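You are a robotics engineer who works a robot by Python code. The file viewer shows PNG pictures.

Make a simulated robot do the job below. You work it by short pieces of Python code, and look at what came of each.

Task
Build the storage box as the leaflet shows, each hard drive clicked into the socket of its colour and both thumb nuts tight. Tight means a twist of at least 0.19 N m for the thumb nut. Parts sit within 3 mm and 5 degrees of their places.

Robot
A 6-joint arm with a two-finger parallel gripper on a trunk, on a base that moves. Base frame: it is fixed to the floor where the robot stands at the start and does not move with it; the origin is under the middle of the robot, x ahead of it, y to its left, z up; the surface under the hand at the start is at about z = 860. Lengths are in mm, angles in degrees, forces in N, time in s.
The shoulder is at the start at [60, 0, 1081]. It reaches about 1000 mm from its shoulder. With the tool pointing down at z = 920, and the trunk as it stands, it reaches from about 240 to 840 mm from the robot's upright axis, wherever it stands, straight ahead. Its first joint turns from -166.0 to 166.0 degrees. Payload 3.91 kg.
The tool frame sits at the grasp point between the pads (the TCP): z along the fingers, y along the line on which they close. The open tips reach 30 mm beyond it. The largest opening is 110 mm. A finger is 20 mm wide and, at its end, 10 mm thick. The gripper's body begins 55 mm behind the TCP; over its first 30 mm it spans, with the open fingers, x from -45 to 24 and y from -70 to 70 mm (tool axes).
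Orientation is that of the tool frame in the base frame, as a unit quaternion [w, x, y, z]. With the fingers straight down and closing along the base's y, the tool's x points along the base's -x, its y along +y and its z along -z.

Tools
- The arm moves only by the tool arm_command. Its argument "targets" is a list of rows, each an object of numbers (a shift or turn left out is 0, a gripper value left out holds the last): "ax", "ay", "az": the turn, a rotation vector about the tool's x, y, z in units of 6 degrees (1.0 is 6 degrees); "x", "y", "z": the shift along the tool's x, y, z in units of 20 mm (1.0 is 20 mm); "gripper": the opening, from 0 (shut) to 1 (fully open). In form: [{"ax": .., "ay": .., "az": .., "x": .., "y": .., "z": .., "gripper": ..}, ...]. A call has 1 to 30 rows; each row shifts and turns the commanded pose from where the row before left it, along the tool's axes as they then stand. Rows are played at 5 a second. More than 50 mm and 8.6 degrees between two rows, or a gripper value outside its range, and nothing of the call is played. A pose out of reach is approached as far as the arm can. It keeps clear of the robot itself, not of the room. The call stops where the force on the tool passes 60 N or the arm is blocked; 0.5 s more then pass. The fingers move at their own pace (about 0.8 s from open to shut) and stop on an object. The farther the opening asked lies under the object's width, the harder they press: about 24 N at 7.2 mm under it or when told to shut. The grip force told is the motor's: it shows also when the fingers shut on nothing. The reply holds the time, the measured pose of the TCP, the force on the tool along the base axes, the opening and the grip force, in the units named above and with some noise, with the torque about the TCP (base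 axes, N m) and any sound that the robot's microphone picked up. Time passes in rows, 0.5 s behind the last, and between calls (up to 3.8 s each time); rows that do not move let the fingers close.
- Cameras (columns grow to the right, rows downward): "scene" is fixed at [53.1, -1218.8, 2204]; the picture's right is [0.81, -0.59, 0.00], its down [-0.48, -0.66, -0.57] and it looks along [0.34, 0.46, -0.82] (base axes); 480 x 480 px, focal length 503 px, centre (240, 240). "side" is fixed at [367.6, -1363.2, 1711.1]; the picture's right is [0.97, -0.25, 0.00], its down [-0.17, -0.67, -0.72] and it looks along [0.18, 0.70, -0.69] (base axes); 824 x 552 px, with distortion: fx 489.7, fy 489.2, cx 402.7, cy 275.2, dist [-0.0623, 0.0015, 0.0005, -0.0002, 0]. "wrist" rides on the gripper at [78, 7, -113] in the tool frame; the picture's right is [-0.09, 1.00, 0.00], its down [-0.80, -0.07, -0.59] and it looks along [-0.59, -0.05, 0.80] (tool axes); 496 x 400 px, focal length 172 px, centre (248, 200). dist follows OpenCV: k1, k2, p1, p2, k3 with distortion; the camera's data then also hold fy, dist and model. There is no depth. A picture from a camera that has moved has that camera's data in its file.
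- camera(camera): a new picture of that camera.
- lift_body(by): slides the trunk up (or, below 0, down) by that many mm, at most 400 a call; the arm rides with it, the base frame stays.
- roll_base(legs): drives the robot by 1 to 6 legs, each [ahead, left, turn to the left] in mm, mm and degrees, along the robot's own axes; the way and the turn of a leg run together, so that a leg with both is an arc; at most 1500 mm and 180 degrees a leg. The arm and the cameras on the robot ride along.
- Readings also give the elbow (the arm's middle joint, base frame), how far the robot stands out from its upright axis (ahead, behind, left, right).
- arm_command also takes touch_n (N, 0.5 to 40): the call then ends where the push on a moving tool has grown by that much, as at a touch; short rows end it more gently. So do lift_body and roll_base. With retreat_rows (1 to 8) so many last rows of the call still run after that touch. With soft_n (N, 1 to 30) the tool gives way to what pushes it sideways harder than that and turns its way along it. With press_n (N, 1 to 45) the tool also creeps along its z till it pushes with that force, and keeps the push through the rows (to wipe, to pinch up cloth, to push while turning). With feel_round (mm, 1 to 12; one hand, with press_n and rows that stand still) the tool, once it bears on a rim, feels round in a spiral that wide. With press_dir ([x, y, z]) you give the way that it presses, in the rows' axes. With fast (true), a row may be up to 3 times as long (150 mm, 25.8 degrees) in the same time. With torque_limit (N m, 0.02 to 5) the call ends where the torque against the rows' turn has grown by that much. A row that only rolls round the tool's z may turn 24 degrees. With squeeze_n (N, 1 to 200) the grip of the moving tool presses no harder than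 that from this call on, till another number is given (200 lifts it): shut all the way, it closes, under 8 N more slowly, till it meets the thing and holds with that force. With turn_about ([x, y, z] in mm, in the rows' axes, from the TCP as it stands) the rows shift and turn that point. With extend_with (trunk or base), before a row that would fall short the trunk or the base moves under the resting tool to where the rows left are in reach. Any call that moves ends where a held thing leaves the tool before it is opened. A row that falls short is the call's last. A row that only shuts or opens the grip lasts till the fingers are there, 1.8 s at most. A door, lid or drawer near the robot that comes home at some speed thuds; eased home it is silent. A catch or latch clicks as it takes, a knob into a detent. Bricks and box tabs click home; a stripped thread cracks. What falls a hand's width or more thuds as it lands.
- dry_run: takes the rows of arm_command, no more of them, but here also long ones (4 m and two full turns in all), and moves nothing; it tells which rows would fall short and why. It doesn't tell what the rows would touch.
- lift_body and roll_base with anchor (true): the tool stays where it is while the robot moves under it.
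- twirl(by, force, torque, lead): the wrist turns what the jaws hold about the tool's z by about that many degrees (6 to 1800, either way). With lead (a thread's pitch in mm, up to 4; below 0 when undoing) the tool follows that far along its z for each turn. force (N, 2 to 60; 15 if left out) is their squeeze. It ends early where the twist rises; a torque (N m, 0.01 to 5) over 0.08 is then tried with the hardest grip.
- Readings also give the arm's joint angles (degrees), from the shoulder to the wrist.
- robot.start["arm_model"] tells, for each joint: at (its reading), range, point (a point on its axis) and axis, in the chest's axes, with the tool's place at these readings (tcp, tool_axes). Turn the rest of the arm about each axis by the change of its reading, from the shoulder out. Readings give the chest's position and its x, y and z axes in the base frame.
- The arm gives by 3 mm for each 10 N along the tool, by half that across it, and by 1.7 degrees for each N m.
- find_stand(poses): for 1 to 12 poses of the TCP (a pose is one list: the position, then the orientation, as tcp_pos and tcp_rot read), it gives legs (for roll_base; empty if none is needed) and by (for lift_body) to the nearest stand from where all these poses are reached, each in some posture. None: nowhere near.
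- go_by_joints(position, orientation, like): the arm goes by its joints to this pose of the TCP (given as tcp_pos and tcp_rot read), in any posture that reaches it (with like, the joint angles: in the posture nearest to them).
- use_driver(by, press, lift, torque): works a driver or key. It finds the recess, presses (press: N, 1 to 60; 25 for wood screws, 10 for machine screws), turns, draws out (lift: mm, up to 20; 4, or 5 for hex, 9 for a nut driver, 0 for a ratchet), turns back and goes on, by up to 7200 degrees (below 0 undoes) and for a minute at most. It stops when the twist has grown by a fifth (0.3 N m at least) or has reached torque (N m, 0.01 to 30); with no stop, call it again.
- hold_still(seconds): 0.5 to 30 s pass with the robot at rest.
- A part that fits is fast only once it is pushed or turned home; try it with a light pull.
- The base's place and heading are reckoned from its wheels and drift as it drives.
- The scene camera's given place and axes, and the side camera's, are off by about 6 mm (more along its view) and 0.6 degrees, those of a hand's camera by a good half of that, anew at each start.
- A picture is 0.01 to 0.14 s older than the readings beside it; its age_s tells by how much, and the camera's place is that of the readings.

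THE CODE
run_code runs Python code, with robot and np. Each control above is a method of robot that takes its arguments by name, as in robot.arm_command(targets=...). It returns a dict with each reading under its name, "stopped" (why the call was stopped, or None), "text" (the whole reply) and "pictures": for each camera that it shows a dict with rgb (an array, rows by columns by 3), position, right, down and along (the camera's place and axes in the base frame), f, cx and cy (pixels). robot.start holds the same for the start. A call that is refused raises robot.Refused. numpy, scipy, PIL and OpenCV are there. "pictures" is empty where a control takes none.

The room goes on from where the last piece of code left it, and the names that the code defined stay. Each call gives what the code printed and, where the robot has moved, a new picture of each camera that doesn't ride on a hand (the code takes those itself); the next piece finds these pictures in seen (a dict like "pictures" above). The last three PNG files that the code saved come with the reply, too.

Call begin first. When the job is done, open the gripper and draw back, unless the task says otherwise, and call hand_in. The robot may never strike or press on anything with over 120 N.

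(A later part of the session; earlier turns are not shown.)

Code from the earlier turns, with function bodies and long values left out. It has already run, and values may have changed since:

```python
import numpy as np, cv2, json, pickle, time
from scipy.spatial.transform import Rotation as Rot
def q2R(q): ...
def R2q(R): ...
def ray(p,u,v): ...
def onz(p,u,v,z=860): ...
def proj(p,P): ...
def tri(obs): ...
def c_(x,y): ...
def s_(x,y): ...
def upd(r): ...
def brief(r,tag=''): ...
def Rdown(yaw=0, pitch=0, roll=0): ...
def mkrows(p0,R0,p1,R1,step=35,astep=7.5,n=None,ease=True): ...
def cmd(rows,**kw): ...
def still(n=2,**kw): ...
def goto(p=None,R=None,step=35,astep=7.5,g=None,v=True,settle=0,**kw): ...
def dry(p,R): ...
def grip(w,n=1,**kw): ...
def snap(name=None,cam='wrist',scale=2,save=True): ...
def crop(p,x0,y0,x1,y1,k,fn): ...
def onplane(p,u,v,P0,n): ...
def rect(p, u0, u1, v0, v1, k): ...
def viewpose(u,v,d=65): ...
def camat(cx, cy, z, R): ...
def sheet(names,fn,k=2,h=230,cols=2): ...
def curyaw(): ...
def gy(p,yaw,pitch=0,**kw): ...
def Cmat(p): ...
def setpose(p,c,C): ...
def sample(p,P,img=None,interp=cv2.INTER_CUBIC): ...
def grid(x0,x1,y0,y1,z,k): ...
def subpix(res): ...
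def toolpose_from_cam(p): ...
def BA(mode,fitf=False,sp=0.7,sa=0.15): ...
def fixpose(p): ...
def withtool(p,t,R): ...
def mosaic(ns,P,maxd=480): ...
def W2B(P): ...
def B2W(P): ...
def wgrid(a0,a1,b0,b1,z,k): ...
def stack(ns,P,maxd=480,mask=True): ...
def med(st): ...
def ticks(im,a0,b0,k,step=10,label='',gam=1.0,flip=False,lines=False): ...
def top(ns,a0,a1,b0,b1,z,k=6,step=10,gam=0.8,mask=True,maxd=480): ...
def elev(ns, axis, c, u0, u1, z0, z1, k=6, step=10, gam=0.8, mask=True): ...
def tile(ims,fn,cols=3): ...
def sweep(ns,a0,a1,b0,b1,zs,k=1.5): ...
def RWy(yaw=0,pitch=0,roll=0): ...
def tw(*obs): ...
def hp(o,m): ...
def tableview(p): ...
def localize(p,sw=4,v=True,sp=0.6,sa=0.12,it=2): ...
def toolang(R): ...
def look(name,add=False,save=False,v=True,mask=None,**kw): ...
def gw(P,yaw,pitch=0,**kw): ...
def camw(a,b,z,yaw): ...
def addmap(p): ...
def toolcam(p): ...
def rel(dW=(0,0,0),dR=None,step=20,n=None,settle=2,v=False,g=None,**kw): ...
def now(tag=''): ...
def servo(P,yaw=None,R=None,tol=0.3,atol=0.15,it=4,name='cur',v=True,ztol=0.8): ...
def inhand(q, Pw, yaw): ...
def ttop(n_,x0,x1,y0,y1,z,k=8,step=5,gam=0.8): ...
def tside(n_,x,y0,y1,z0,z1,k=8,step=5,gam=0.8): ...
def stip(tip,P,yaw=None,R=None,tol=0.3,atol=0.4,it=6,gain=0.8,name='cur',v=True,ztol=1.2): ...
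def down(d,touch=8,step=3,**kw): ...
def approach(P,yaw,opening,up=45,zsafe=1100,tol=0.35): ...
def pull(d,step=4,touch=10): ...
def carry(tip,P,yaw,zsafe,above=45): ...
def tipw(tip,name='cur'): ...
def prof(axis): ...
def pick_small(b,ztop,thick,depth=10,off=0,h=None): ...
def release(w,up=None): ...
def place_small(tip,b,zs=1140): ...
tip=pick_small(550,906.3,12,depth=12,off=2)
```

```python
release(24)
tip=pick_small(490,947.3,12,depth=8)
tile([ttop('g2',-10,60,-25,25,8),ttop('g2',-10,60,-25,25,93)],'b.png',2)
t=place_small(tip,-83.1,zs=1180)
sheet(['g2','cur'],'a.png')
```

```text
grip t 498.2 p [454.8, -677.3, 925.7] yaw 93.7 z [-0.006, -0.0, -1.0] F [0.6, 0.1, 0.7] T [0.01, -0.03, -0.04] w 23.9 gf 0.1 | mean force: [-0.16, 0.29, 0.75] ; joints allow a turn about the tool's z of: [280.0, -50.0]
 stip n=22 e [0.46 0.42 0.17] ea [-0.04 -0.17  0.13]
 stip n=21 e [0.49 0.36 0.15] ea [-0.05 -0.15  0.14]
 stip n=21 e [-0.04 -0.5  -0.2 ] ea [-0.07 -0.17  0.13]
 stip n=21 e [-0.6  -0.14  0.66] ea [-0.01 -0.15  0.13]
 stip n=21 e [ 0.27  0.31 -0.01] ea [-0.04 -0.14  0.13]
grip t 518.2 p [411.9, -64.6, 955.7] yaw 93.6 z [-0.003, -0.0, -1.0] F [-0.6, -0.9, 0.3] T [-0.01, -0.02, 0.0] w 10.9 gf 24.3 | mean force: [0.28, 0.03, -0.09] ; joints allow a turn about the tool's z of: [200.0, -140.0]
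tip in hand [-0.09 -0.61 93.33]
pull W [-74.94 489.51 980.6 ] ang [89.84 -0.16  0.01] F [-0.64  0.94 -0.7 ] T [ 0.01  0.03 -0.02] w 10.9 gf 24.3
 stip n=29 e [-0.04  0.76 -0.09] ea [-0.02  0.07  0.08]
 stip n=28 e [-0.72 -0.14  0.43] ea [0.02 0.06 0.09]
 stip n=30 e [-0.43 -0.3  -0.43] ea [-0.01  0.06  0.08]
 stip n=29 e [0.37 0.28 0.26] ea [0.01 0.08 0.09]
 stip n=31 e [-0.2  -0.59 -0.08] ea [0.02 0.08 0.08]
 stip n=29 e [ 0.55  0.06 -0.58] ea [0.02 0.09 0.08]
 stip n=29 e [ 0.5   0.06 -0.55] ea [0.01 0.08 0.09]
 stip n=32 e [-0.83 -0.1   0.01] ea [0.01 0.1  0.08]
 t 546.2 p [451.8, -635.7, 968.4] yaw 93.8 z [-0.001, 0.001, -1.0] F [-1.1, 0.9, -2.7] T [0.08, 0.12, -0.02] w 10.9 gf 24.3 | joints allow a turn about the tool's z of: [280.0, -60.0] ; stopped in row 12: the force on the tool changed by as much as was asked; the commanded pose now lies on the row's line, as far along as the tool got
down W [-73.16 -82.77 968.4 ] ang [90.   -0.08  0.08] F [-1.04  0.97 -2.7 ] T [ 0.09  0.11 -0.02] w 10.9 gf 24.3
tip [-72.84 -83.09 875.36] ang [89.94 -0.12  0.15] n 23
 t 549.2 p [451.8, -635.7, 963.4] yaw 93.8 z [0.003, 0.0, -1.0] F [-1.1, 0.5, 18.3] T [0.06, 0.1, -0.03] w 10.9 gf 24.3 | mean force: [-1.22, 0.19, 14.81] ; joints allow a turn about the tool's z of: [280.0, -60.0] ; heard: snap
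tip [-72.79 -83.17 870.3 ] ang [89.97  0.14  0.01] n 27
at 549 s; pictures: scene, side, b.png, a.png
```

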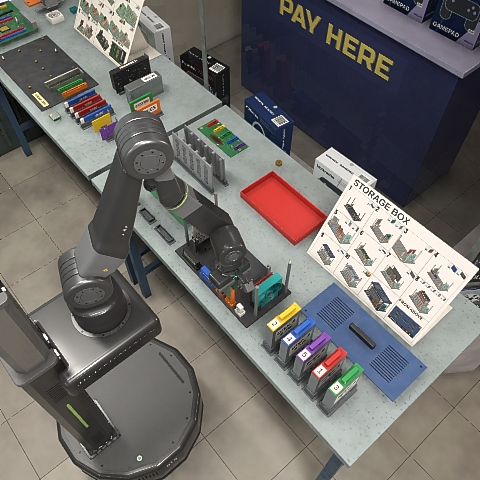

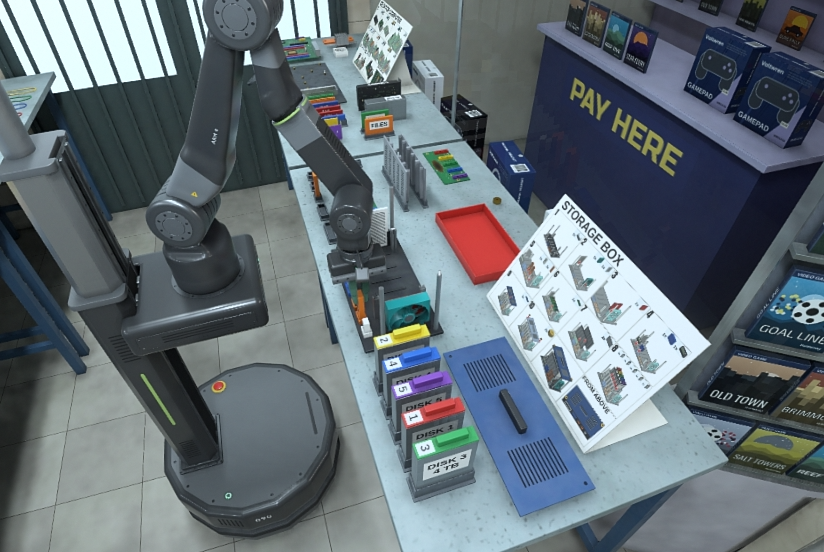

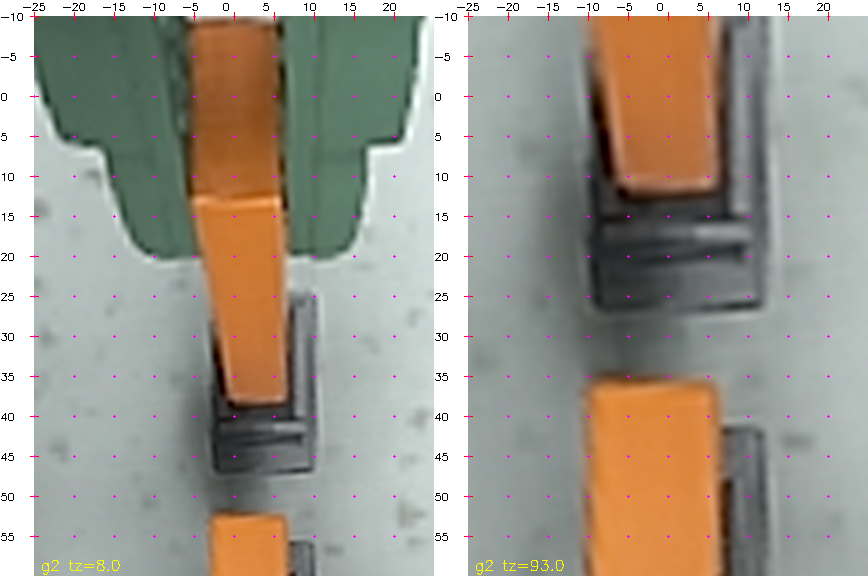

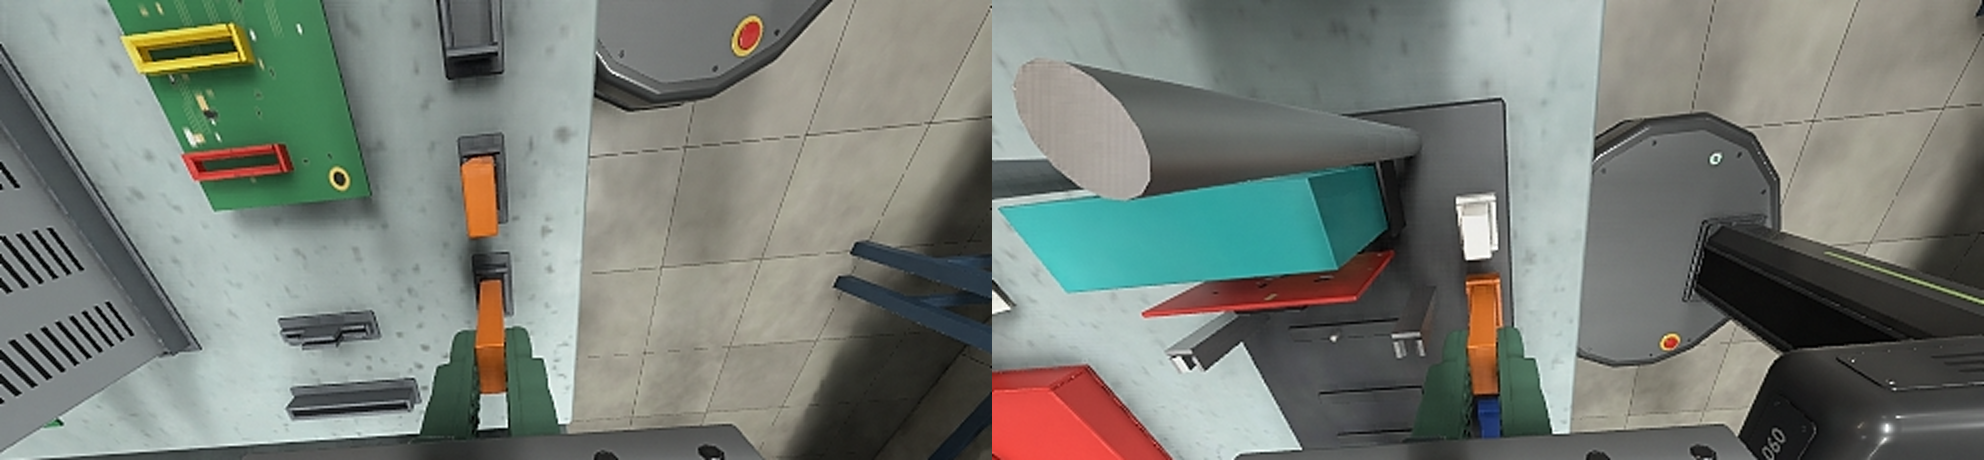

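```python
release(24)
tip=pick_small(430,947.3,12,depth=8)
t=place_small(tip,-40.2,zs=1180)
sheet(['g2','cur'],'a.png')
```

```text
grip t 551.6 p [452.0, -635.4, 962.6] yaw 93.6 z [-0.003, -0.0, -1.0] F [-0.6, -0.7, -0.6] T [0.01, 0.0, 0.04] w 24.0 gf 0.1 | mean force: [-0.14, -0.56, 1.93] ; joints allow a turn about the tool's z of: [280.0, -60.0]
 stip n=10 e [ 0.3   0.32 -0.71] ea [ 0.18 -0.07  0.08]
grip t 568.2 p [413.8, -125.7, 956.6] yaw 93.6 z [0.001, 0.001, -1.0] F [-0.2, 0.3, -0.5] T [0.01, -0.04, 0.0] w 11.1 gf 24.2 | mean force: [-0.1, -0.02, -0.03] ; joints allow a turn about the tool's z of: [200.0, -130.0]
tip in hand [-0.31 -0.65 93.28]
pull W [-75.98 430.25 980.2 ] ang [89.84  0.08  0.08] F [-0.71 -0.15  0.3 ] T [ 0.01 -0.04  0.  ] w 11.1 gf 23.7
 stip n=46 e [ 0.5  -0.29 -1.74] ea [-0.15 -0.18  0.05]
 stip n=45 e [-0.14  0.77  0.8 ] ea [-0.15 -0.16  0.06]
 stip n=45 e [-0.06  0.44  0.41] ea [-0.15 -0.14  0.06]
 stip n=46 e [ 0.25 -1.26  0.86] ea [-0.14 -0.15  0.03]
 stip n=45 e [ 0.1  -0.01  0.28] ea [-0.14 -0.16  0.06]
 t 593.5 p [449.4, -593.8, 969.0] yaw 93.6 z [-0.009, 0.005, -1.0] F [-2.5, 0.8, -1.1] T [0.12, 0.17, -0.01] w 11.1 gf 24.4 | joints allow a turn about the tool's z of: [270.0, -70.0] ; stopped in row 11: the force on the tool changed by as much as was asked; the commanded pose now lies on the row's line, as far along as the tool got
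down W [-72.77 -40.8  969.  ] ang [89.84 -0.47  0.34] F [-2.44  0.96 -1.1 ] T [ 0.13  0.16 -0.01] w 11.1 gf 24.4
tip [-73.   -40.52 875.41] ang [89.93 -0.43  0.28] n 42
 t 596.4 p [449.2, -595.5, 963.0] yaw 93.9 z [0.006, -0.005, -1.0] F [-2.3, 1.3, 15.6] T [0.02, 0.08, 0.04] w 11.1 gf 23.9 | mean force: [-1.26, 1.01, 14.61] ; joints allow a turn about the tool's z of: [270.0, -70.0] ; heard: snap
tip [-72.85 -40.63 869.63] ang [90.1   0.19 -0.28] n 43
at 596 s; pictures: scene, side, a.png
```

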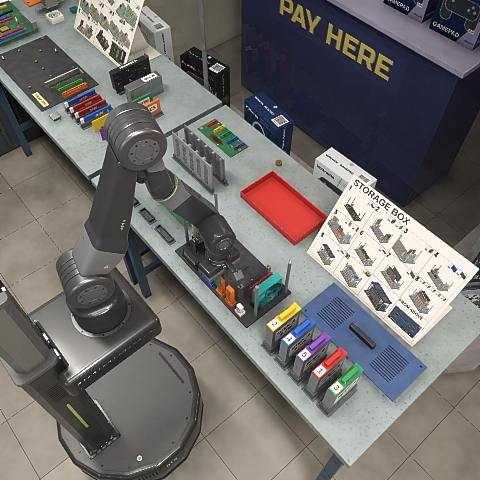

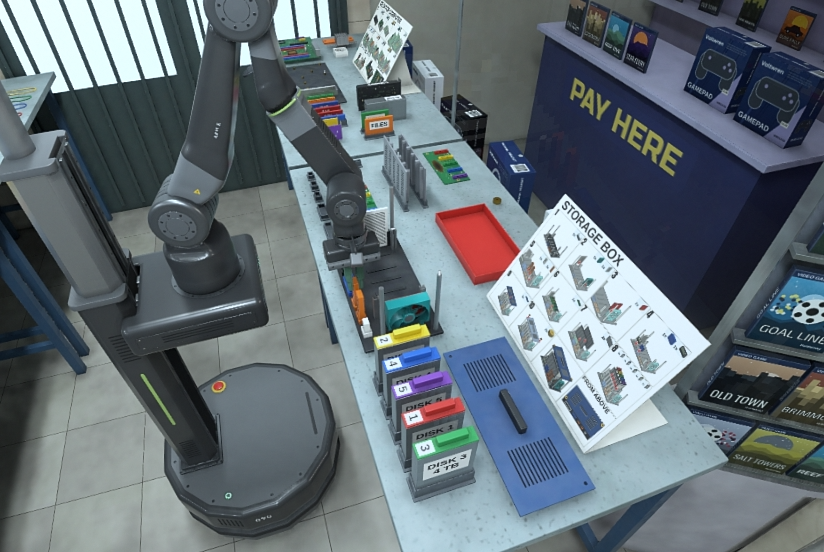

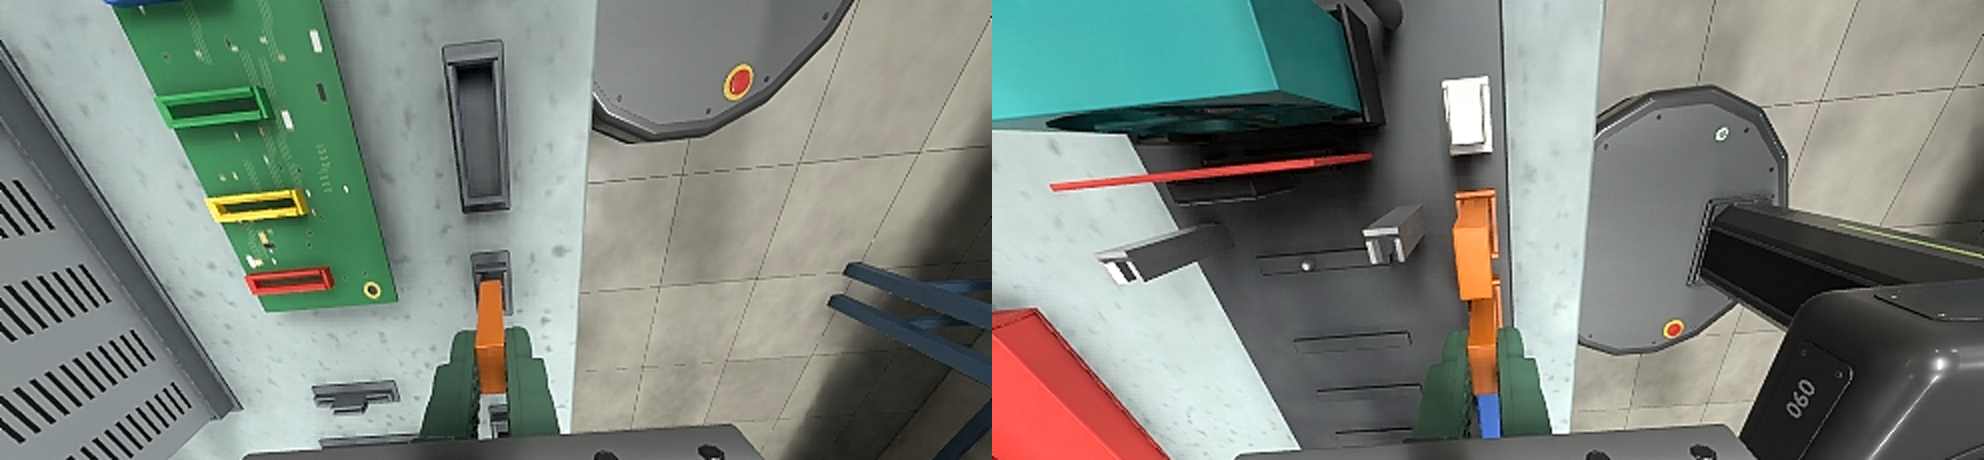

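```python
release(24)
look('s5_done')
gw([30,330,1110],0,v=False,g=108)
Kn=[]
for i,(P,yaw) in enumerate([([60,330,990],0),([70,260,1000],0),([60,400,990],0),([30,340,960],0),([30,330,980],90),([30,400,980],90),([25,340,1000],0),([25,340,980],-90),([30,270,980],-90)]):
    r=gw(P,yaw,settle=2,v=False,step=25); look('K%d'%i,add=True); Kn.append('K%d'%i)
    if r['stopped']: break
zs=np.arange(862,895,.5)
print('board',sweep(Kn,-12,15,290,340,zs),sweep(Kn,-8,8,412,430,zs),sweep(Kn,20,75,385,402,zs),'socket',sweep(Kn,20,75,400,420,zs),sweep(Kn,20,75,360,378,zs))
sheet([Kn[j] for j in (0,1,3,4,7,8)],'a.png')
```

```text
grip t 599.1 p [448.8, -595.3, 962.1] yaw 94.0 z [0.001, -0.001, -1.0] F [-0.3, 0.6, -1.1] T [-0.03, 0.0, 0.02] w 23.9 gf 0.1 | mean force: [-0.61, 0.64, 0.55] ; joints allow a turn about the tool's z of: [270.0, -70.0]
loc n=66 med=0.06 d= [ 0.19  0.54 -0.    0.03  0.   -0.03] tool W [ -73.09  -40.42 1109.63] ang [90.09  0.12 -0.04]
loc n=47 med=0.15 d= [ 0.16 -0.39 -0.07  0.09  0.04  0.04] tool W [ 59.74 329.63 989.59] ang [-0.19  0.08 -0.2 ]
loc n=90 med=0.12 d= [ 0.33 -0.15  0.27  0.   -0.01 -0.  ] tool W [ 72.14 260.37 998.43] ang [ 0.21 -0.05  0.3 ]
loc n=55 med=0.08 d= [ 0.23  0.39 -0.23 -0.01 -0.04  0.07] tool W [ 62.32 401.83 989.86] ang [ 0.15 -0.11  0.01]
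loc n=14 med=0.15 d= [ 0.   -0.03 -0.55  0.02  0.    0.04] tool W [ 29.25 337.88 962.48] ang [ 0.16 -0.08  0.06]
loc n=39 med=0.15 d= [ 0.78 -0.15 -0.37  0.05  0.07  0.09] tool W [ 30.17 329.92 979.11] ang [89.77  0.   -0.13]
loc n=22 med=0.10 d= [-0.22 -0.36  0.4  -0.05 -0.02  0.  ] tool W [ 28.37 400.69 978.73] ang [90.15 -0.07  0.08]
loc n=33 med=0.12 d= [-0.56 -0.22  0.7   0.01  0.08 -0.04] tool W [  25.5  340.  1000.9] ang [-0.02 -0.03  0.07]
loc n=15 med=0.10 d= [-0.84  0.42  0.47  0.05  0.08  0.01] tool W [ 25.23 340.54 980.61] ang [-90.22  -0.4   -0.1 ]
loc n=23 med=0.14 d= [-0.15  0.16 -0.56  0.01 -0.01 -0.01] tool W [ 29.36 270.06 981.15] ang [-90.12   0.25   0.03]
board (878.5, 0.85) (878.5, 0.84) (878.5, 0.86) socket (886.0, 0.68) (885.5, 0.76)
at 628 s; pictures: scene, side, a.png
```

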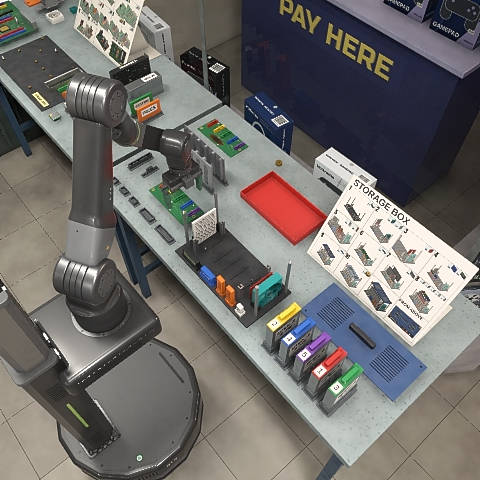

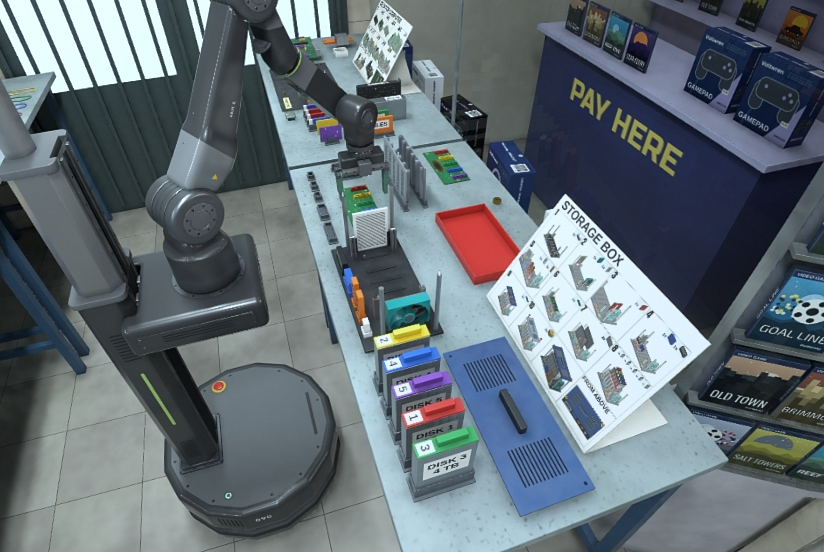

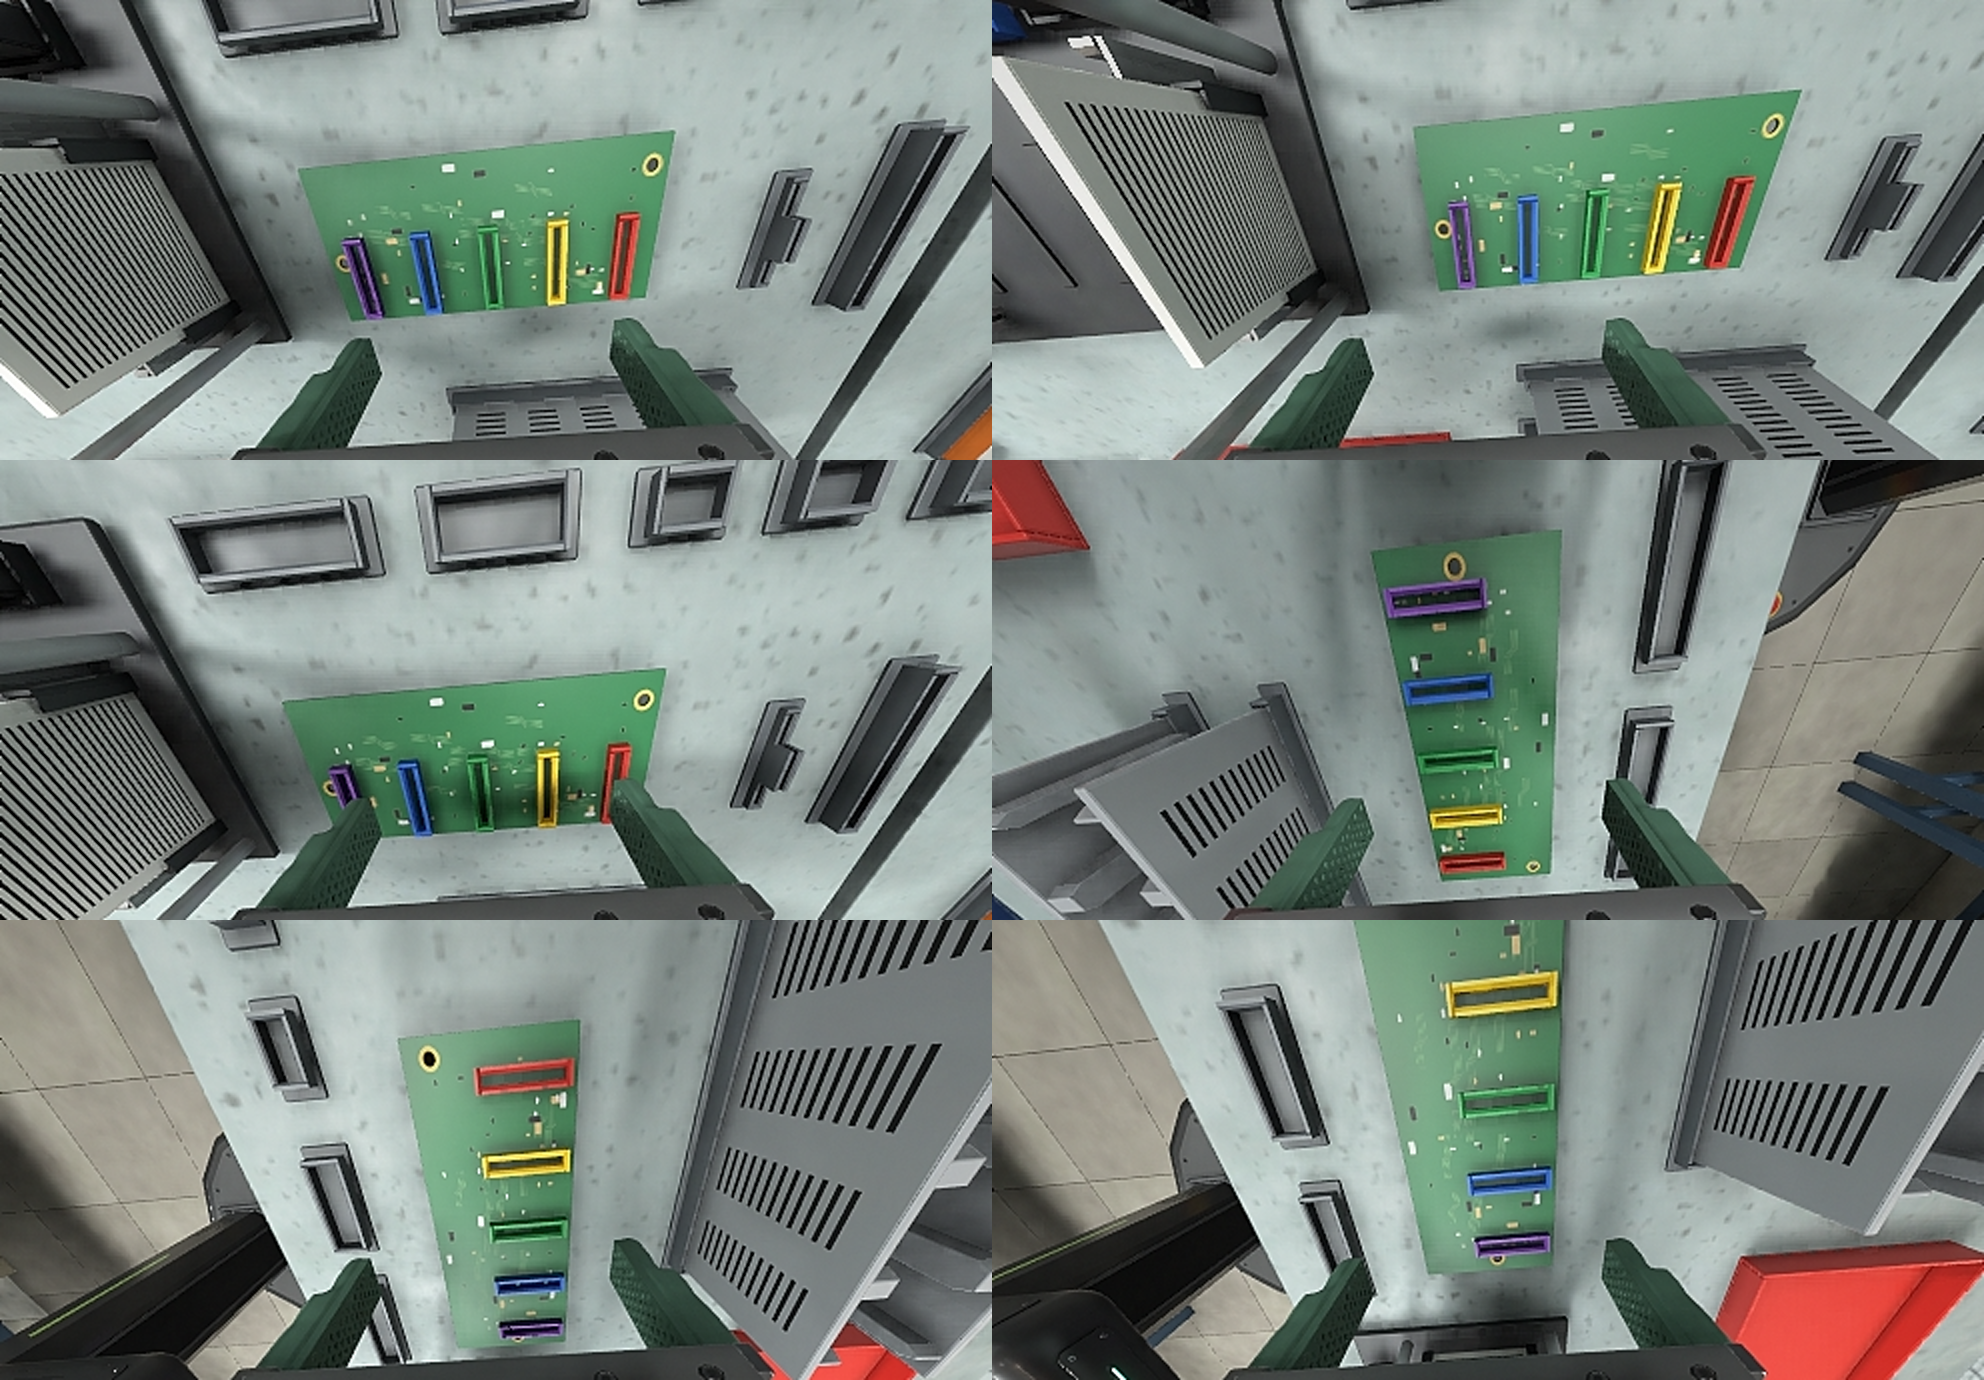

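```python
tile([top(Kn,-20,80,222,438,878.5,7,step=10),top(Kn,10,80,222,438,886,7,step=10)],'a.png',1)
ims=[top(Kn,-10,10,411,431,878.5,16,step=2),top(['K1','K4','K6','K8','K5'],26,46,229,249,878.5,16,step=2),top(['K4'],26,46,229,249,878.5,16,step=2),top(['K1'],26,46,229,249,878.5,16,step=2)]
ims+=[top(n_,11,31,-81,-61,z,16,step=2,gam=.6) for n_,z in ((['C0','C1','C2','C3','C13','C5','C6'],874),(['C0','C1','C2','C3','C13','C5','C6'],880),(['C0','C1','C2','C3','C13','C5','C6'],883),(['C2'],874))]
ims+=[top(n_,-25,-5,101,121,z,16,step=2,gam=.6) for n_,z in ((['C7','C8','C9','C10','C11','C12','C3'],874),(['C7','C8','C9','C10','C11','C12','C3'],880),(['C7','C8','C9','C10','C11','C12','C3'],883),(['C12'],883))]
tile(ims,'b.png',4)
tile([elev('C6','b',111,-30,0,865,895,14,5,.6),elev('C13','b',111,-30,0,865,895,14,5,.6),elev('C7','b',-71,5,35,865,895,14,5,.6),elev('C4','a',21.3,-86,-56,865,895,14,5,.6)],'c.png',4)
```

```text
at 628 s; pictures: a.png, b.png, c.png
```

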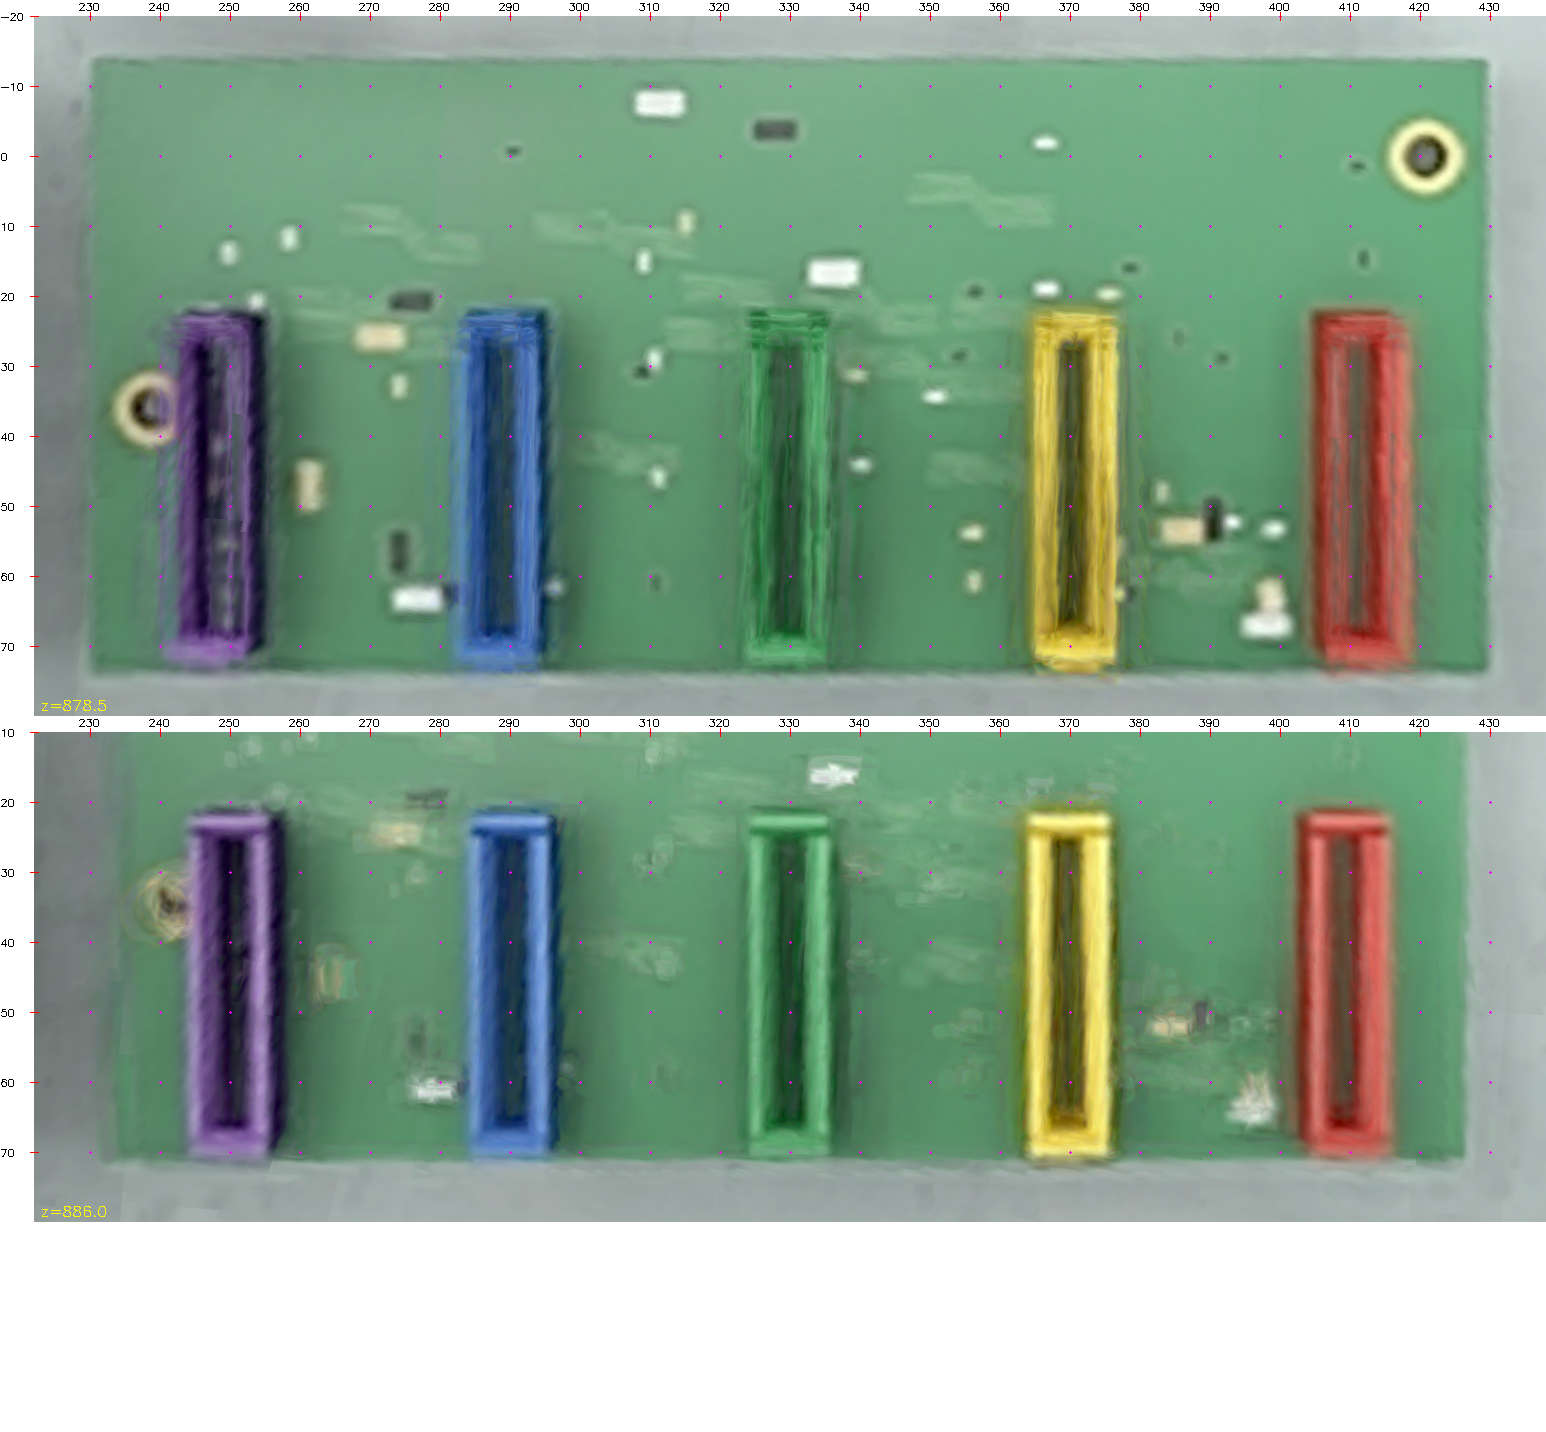

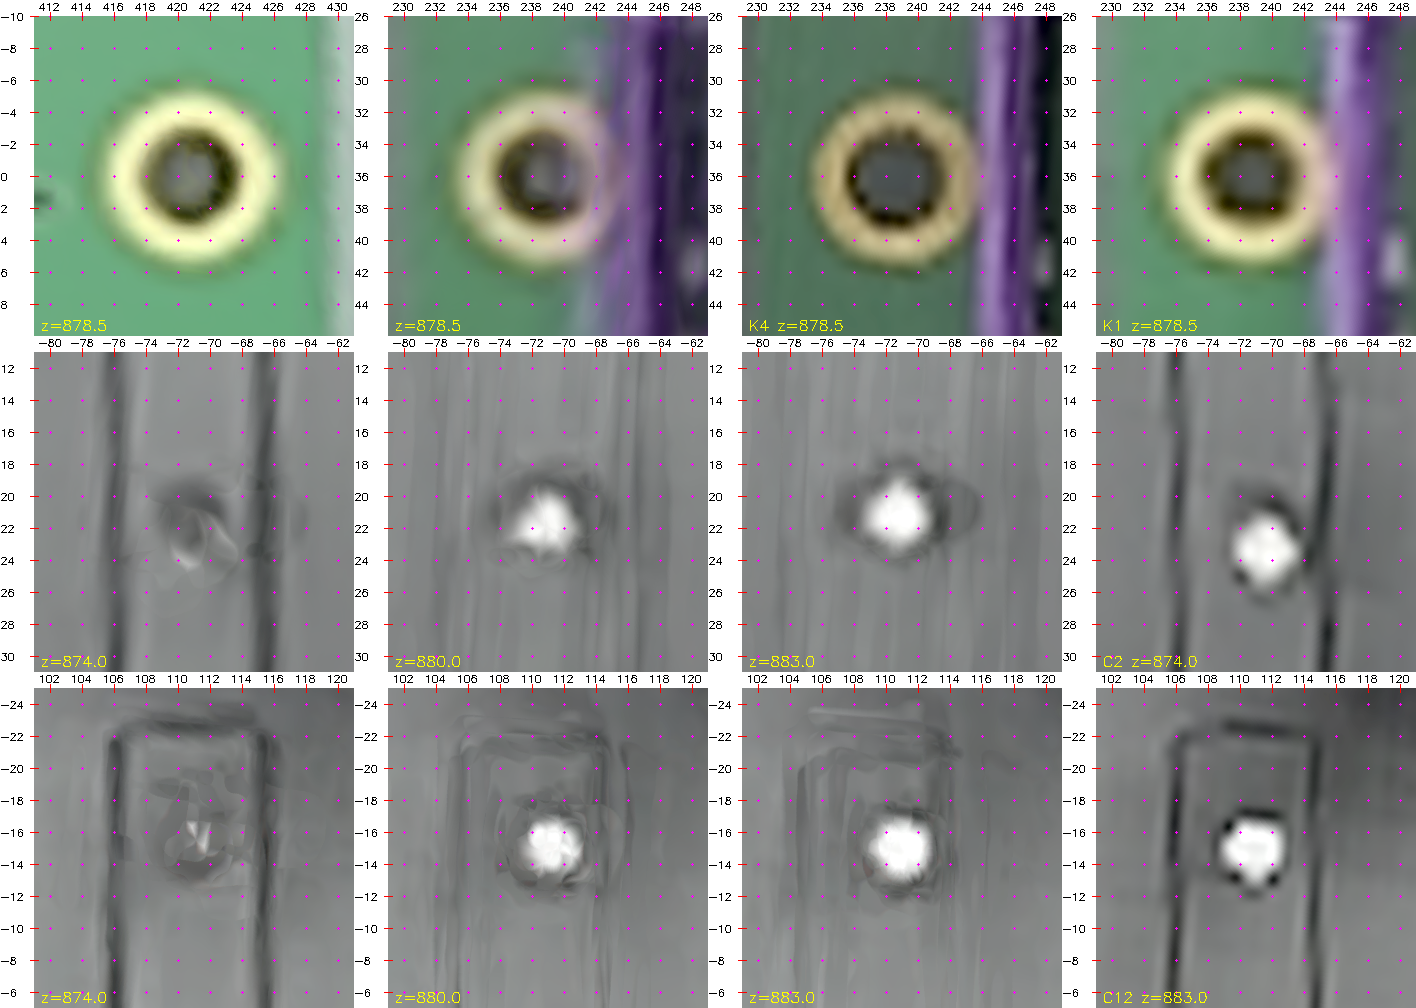

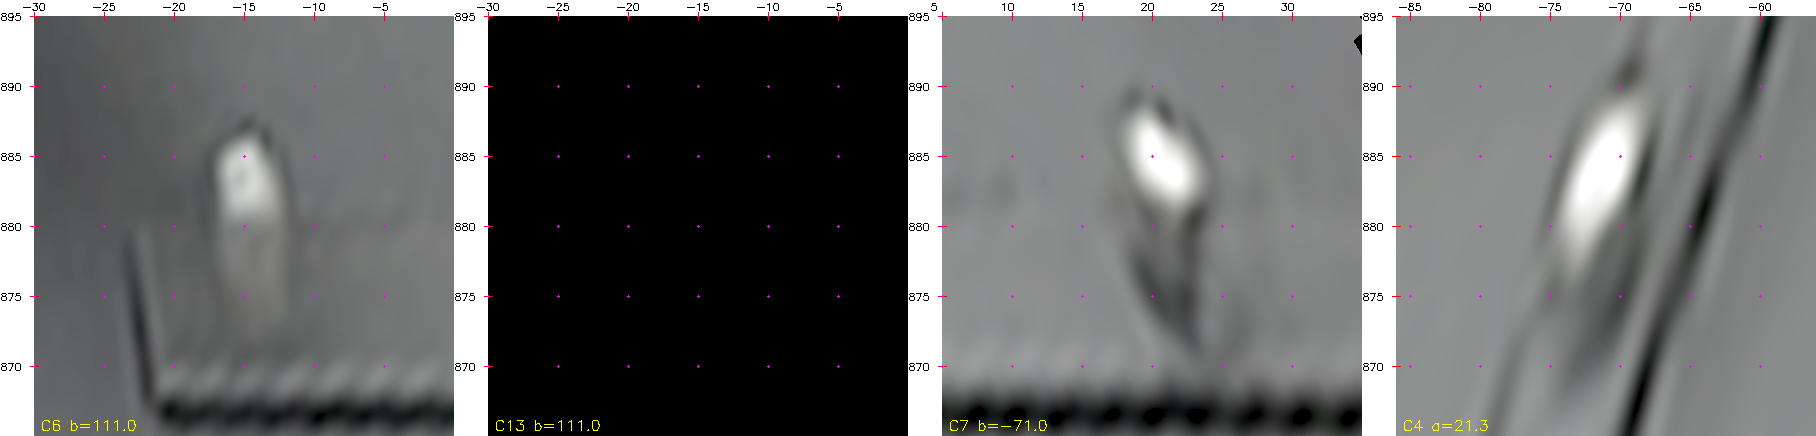

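```python
gw([30,330,1000],-90,v=False); gw([30,330,1000],0,v=False)
q=approach([30.0,329.75,904.8],90,104,up=40,zsafe=1000)
grip(0,3); q=look('g'); now()
PCB=np.array([30.0,329.75,878.5])
tip,Ro=inhand(q,PCB,0); print(tip,np.degrees(Rot.from_matrix(Ro).as_euler('xyz')))
pull(24,step=3); look('g2')
sheet(['g','g2'],'a.png')
tile([ttop(n_,-30,110,-55,55,tip[2],6,10) for n_ in ('g','g2')],'b.png',2)
```

```text
stip n=22 e [-1.22  0.01  0.72] ea [ 0.25 -0.05 -0.12]
 stip n=21 e [0.5  0.08 1.02] ea [ 0.18 -0.08 -0.11]
 stip n=21 e [-0.72  0.53  0.92] ea [ 0.27 -0.07 -0.08]
 stip n=21 e [ 1.25 -0.08  0.8 ] ea [ 0.19 -0.07 -0.13]
 stip n=20 e [0.25 0.4  0.56] ea [ 0.17 -0.02 -0.09]
 stip n=21 e [0.1  0.22 0.47] ea [ 0.18  0.01 -0.11]
grip t 644.4 p [526.6, -218.1, 904.2] yaw 93.8 z [0.001, 0.001, -1.0] F [0.5, -0.6, -0.1] T [0.04, -0.02, 0.0] w 87.0 gf 24.5 | mean force: [0.06, 0.03, -0.12] ; joints allow a turn about the tool's z of: [220.0, -120.0]
loc n=22 med=0.23 d= [ 0.41  0.5   0.18 -0.   -0.02  0.05] tool W [ 30.14 329.01 904.  ] ang [90.08  0.11  0.04]
 W [ 29.22 328.94 904.2 ] ang [90.    0.08  0.08] F [ 0.46 -0.63 -0.1 ] T [ 0.04 -0.02  0.  ] w 87.0 gf 24.5
[-0.72  0.18 25.5 ] [179.96  -0.11 -89.92]
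pull W [ 28.94 329.15 928.9 ] ang [90.08  0.08 -0.08] F [-1.32 -0.21 -1.5 ] T [-0.   -0.01  0.  ] w 87.0 gf 23.7
loc n=27 med=0.22 d= [-0.02  0.61 -0.73  0.09  0.1   0.03] tool W [ 29.4  330.3  927.83] ang [90.09  0.01  0.05]
at 647 s; pictures: scene, side, a.png, b.png
```

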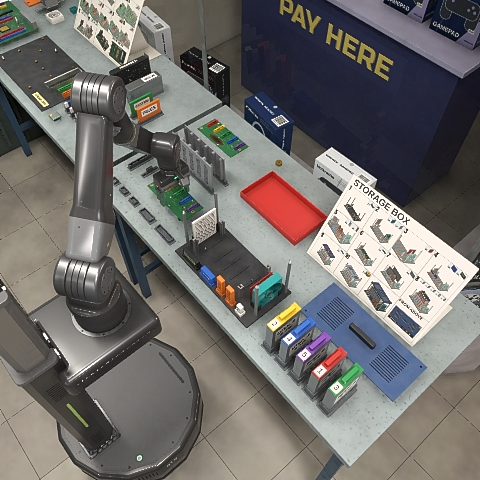

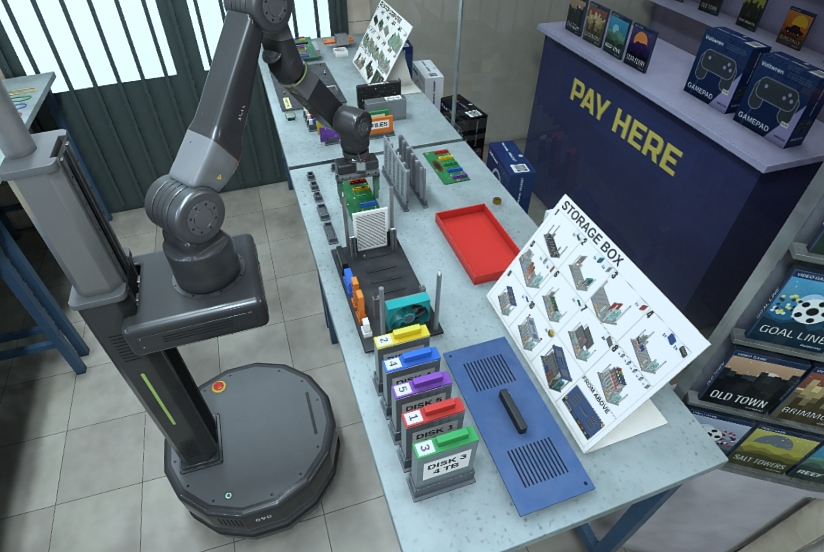

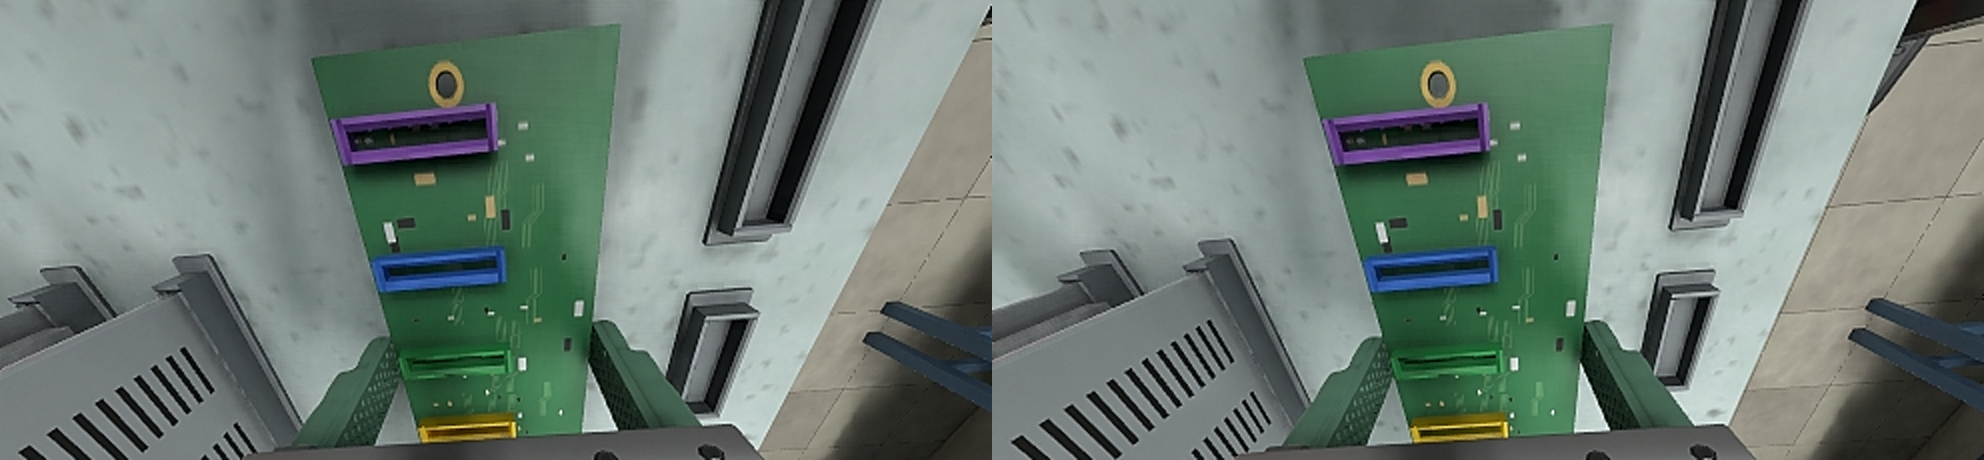

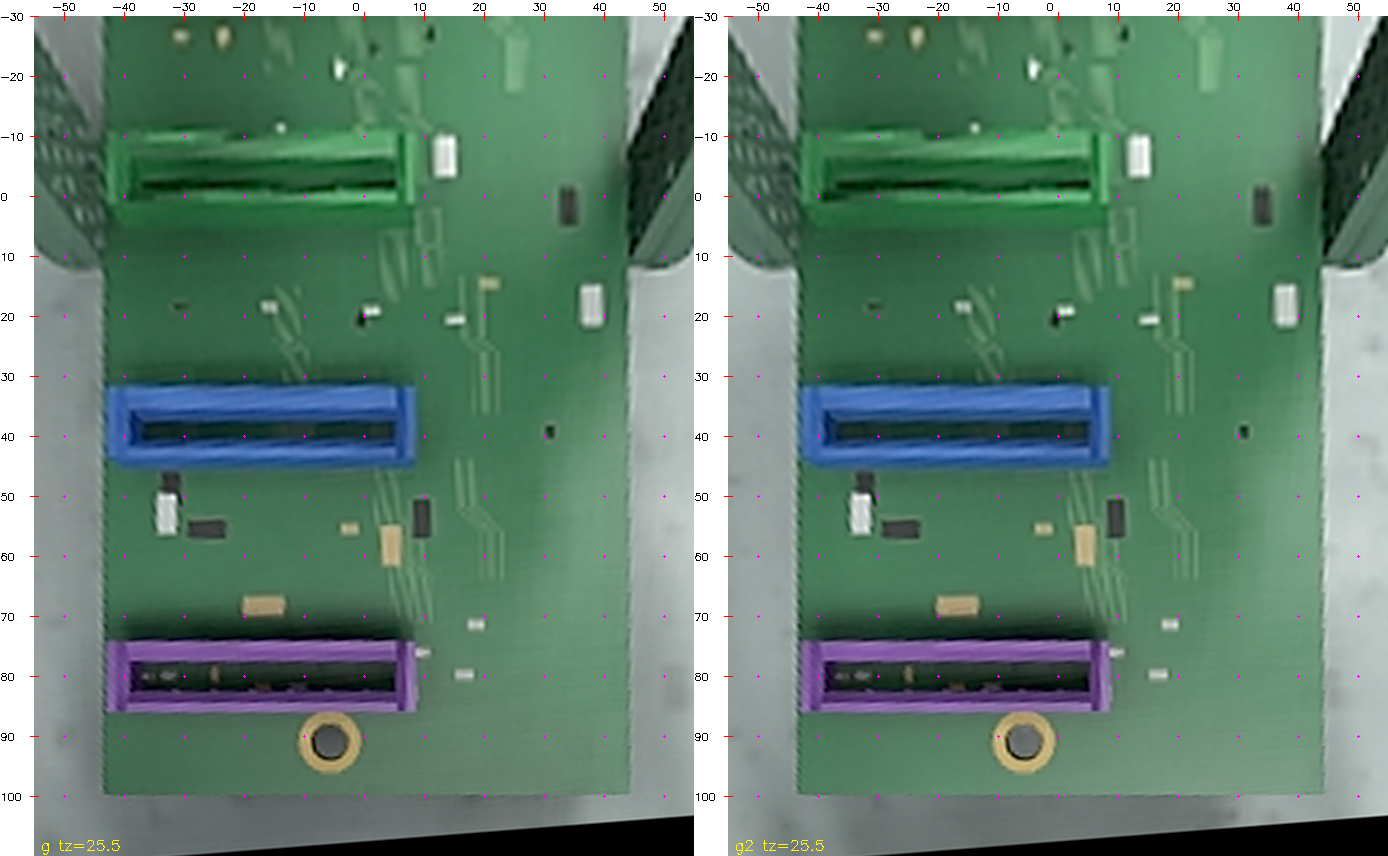

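```python
tip=np.array([-0.1,0.3,25.5])
q=carry(tip,[15.05,19.85,890],90,1115,above=55)
sheet(['cur'],'a.png',3,cols=1)
tile([ttop('cur',-30,110,-55,55,tip[2],6,10),top('cur',0,40,-90,-50,890,14,5)],'b.png',2)
```

```text
stip n=33 e [ 1.41  0.18 -0.33] ea [-0.04  0.06 -0.07]
 stip n=33 e [ 0.09  0.2  -0.29] ea [ 0.02 -0.01 -0.09]
at 665 s; pictures: scene, side, a.png, b.png
```

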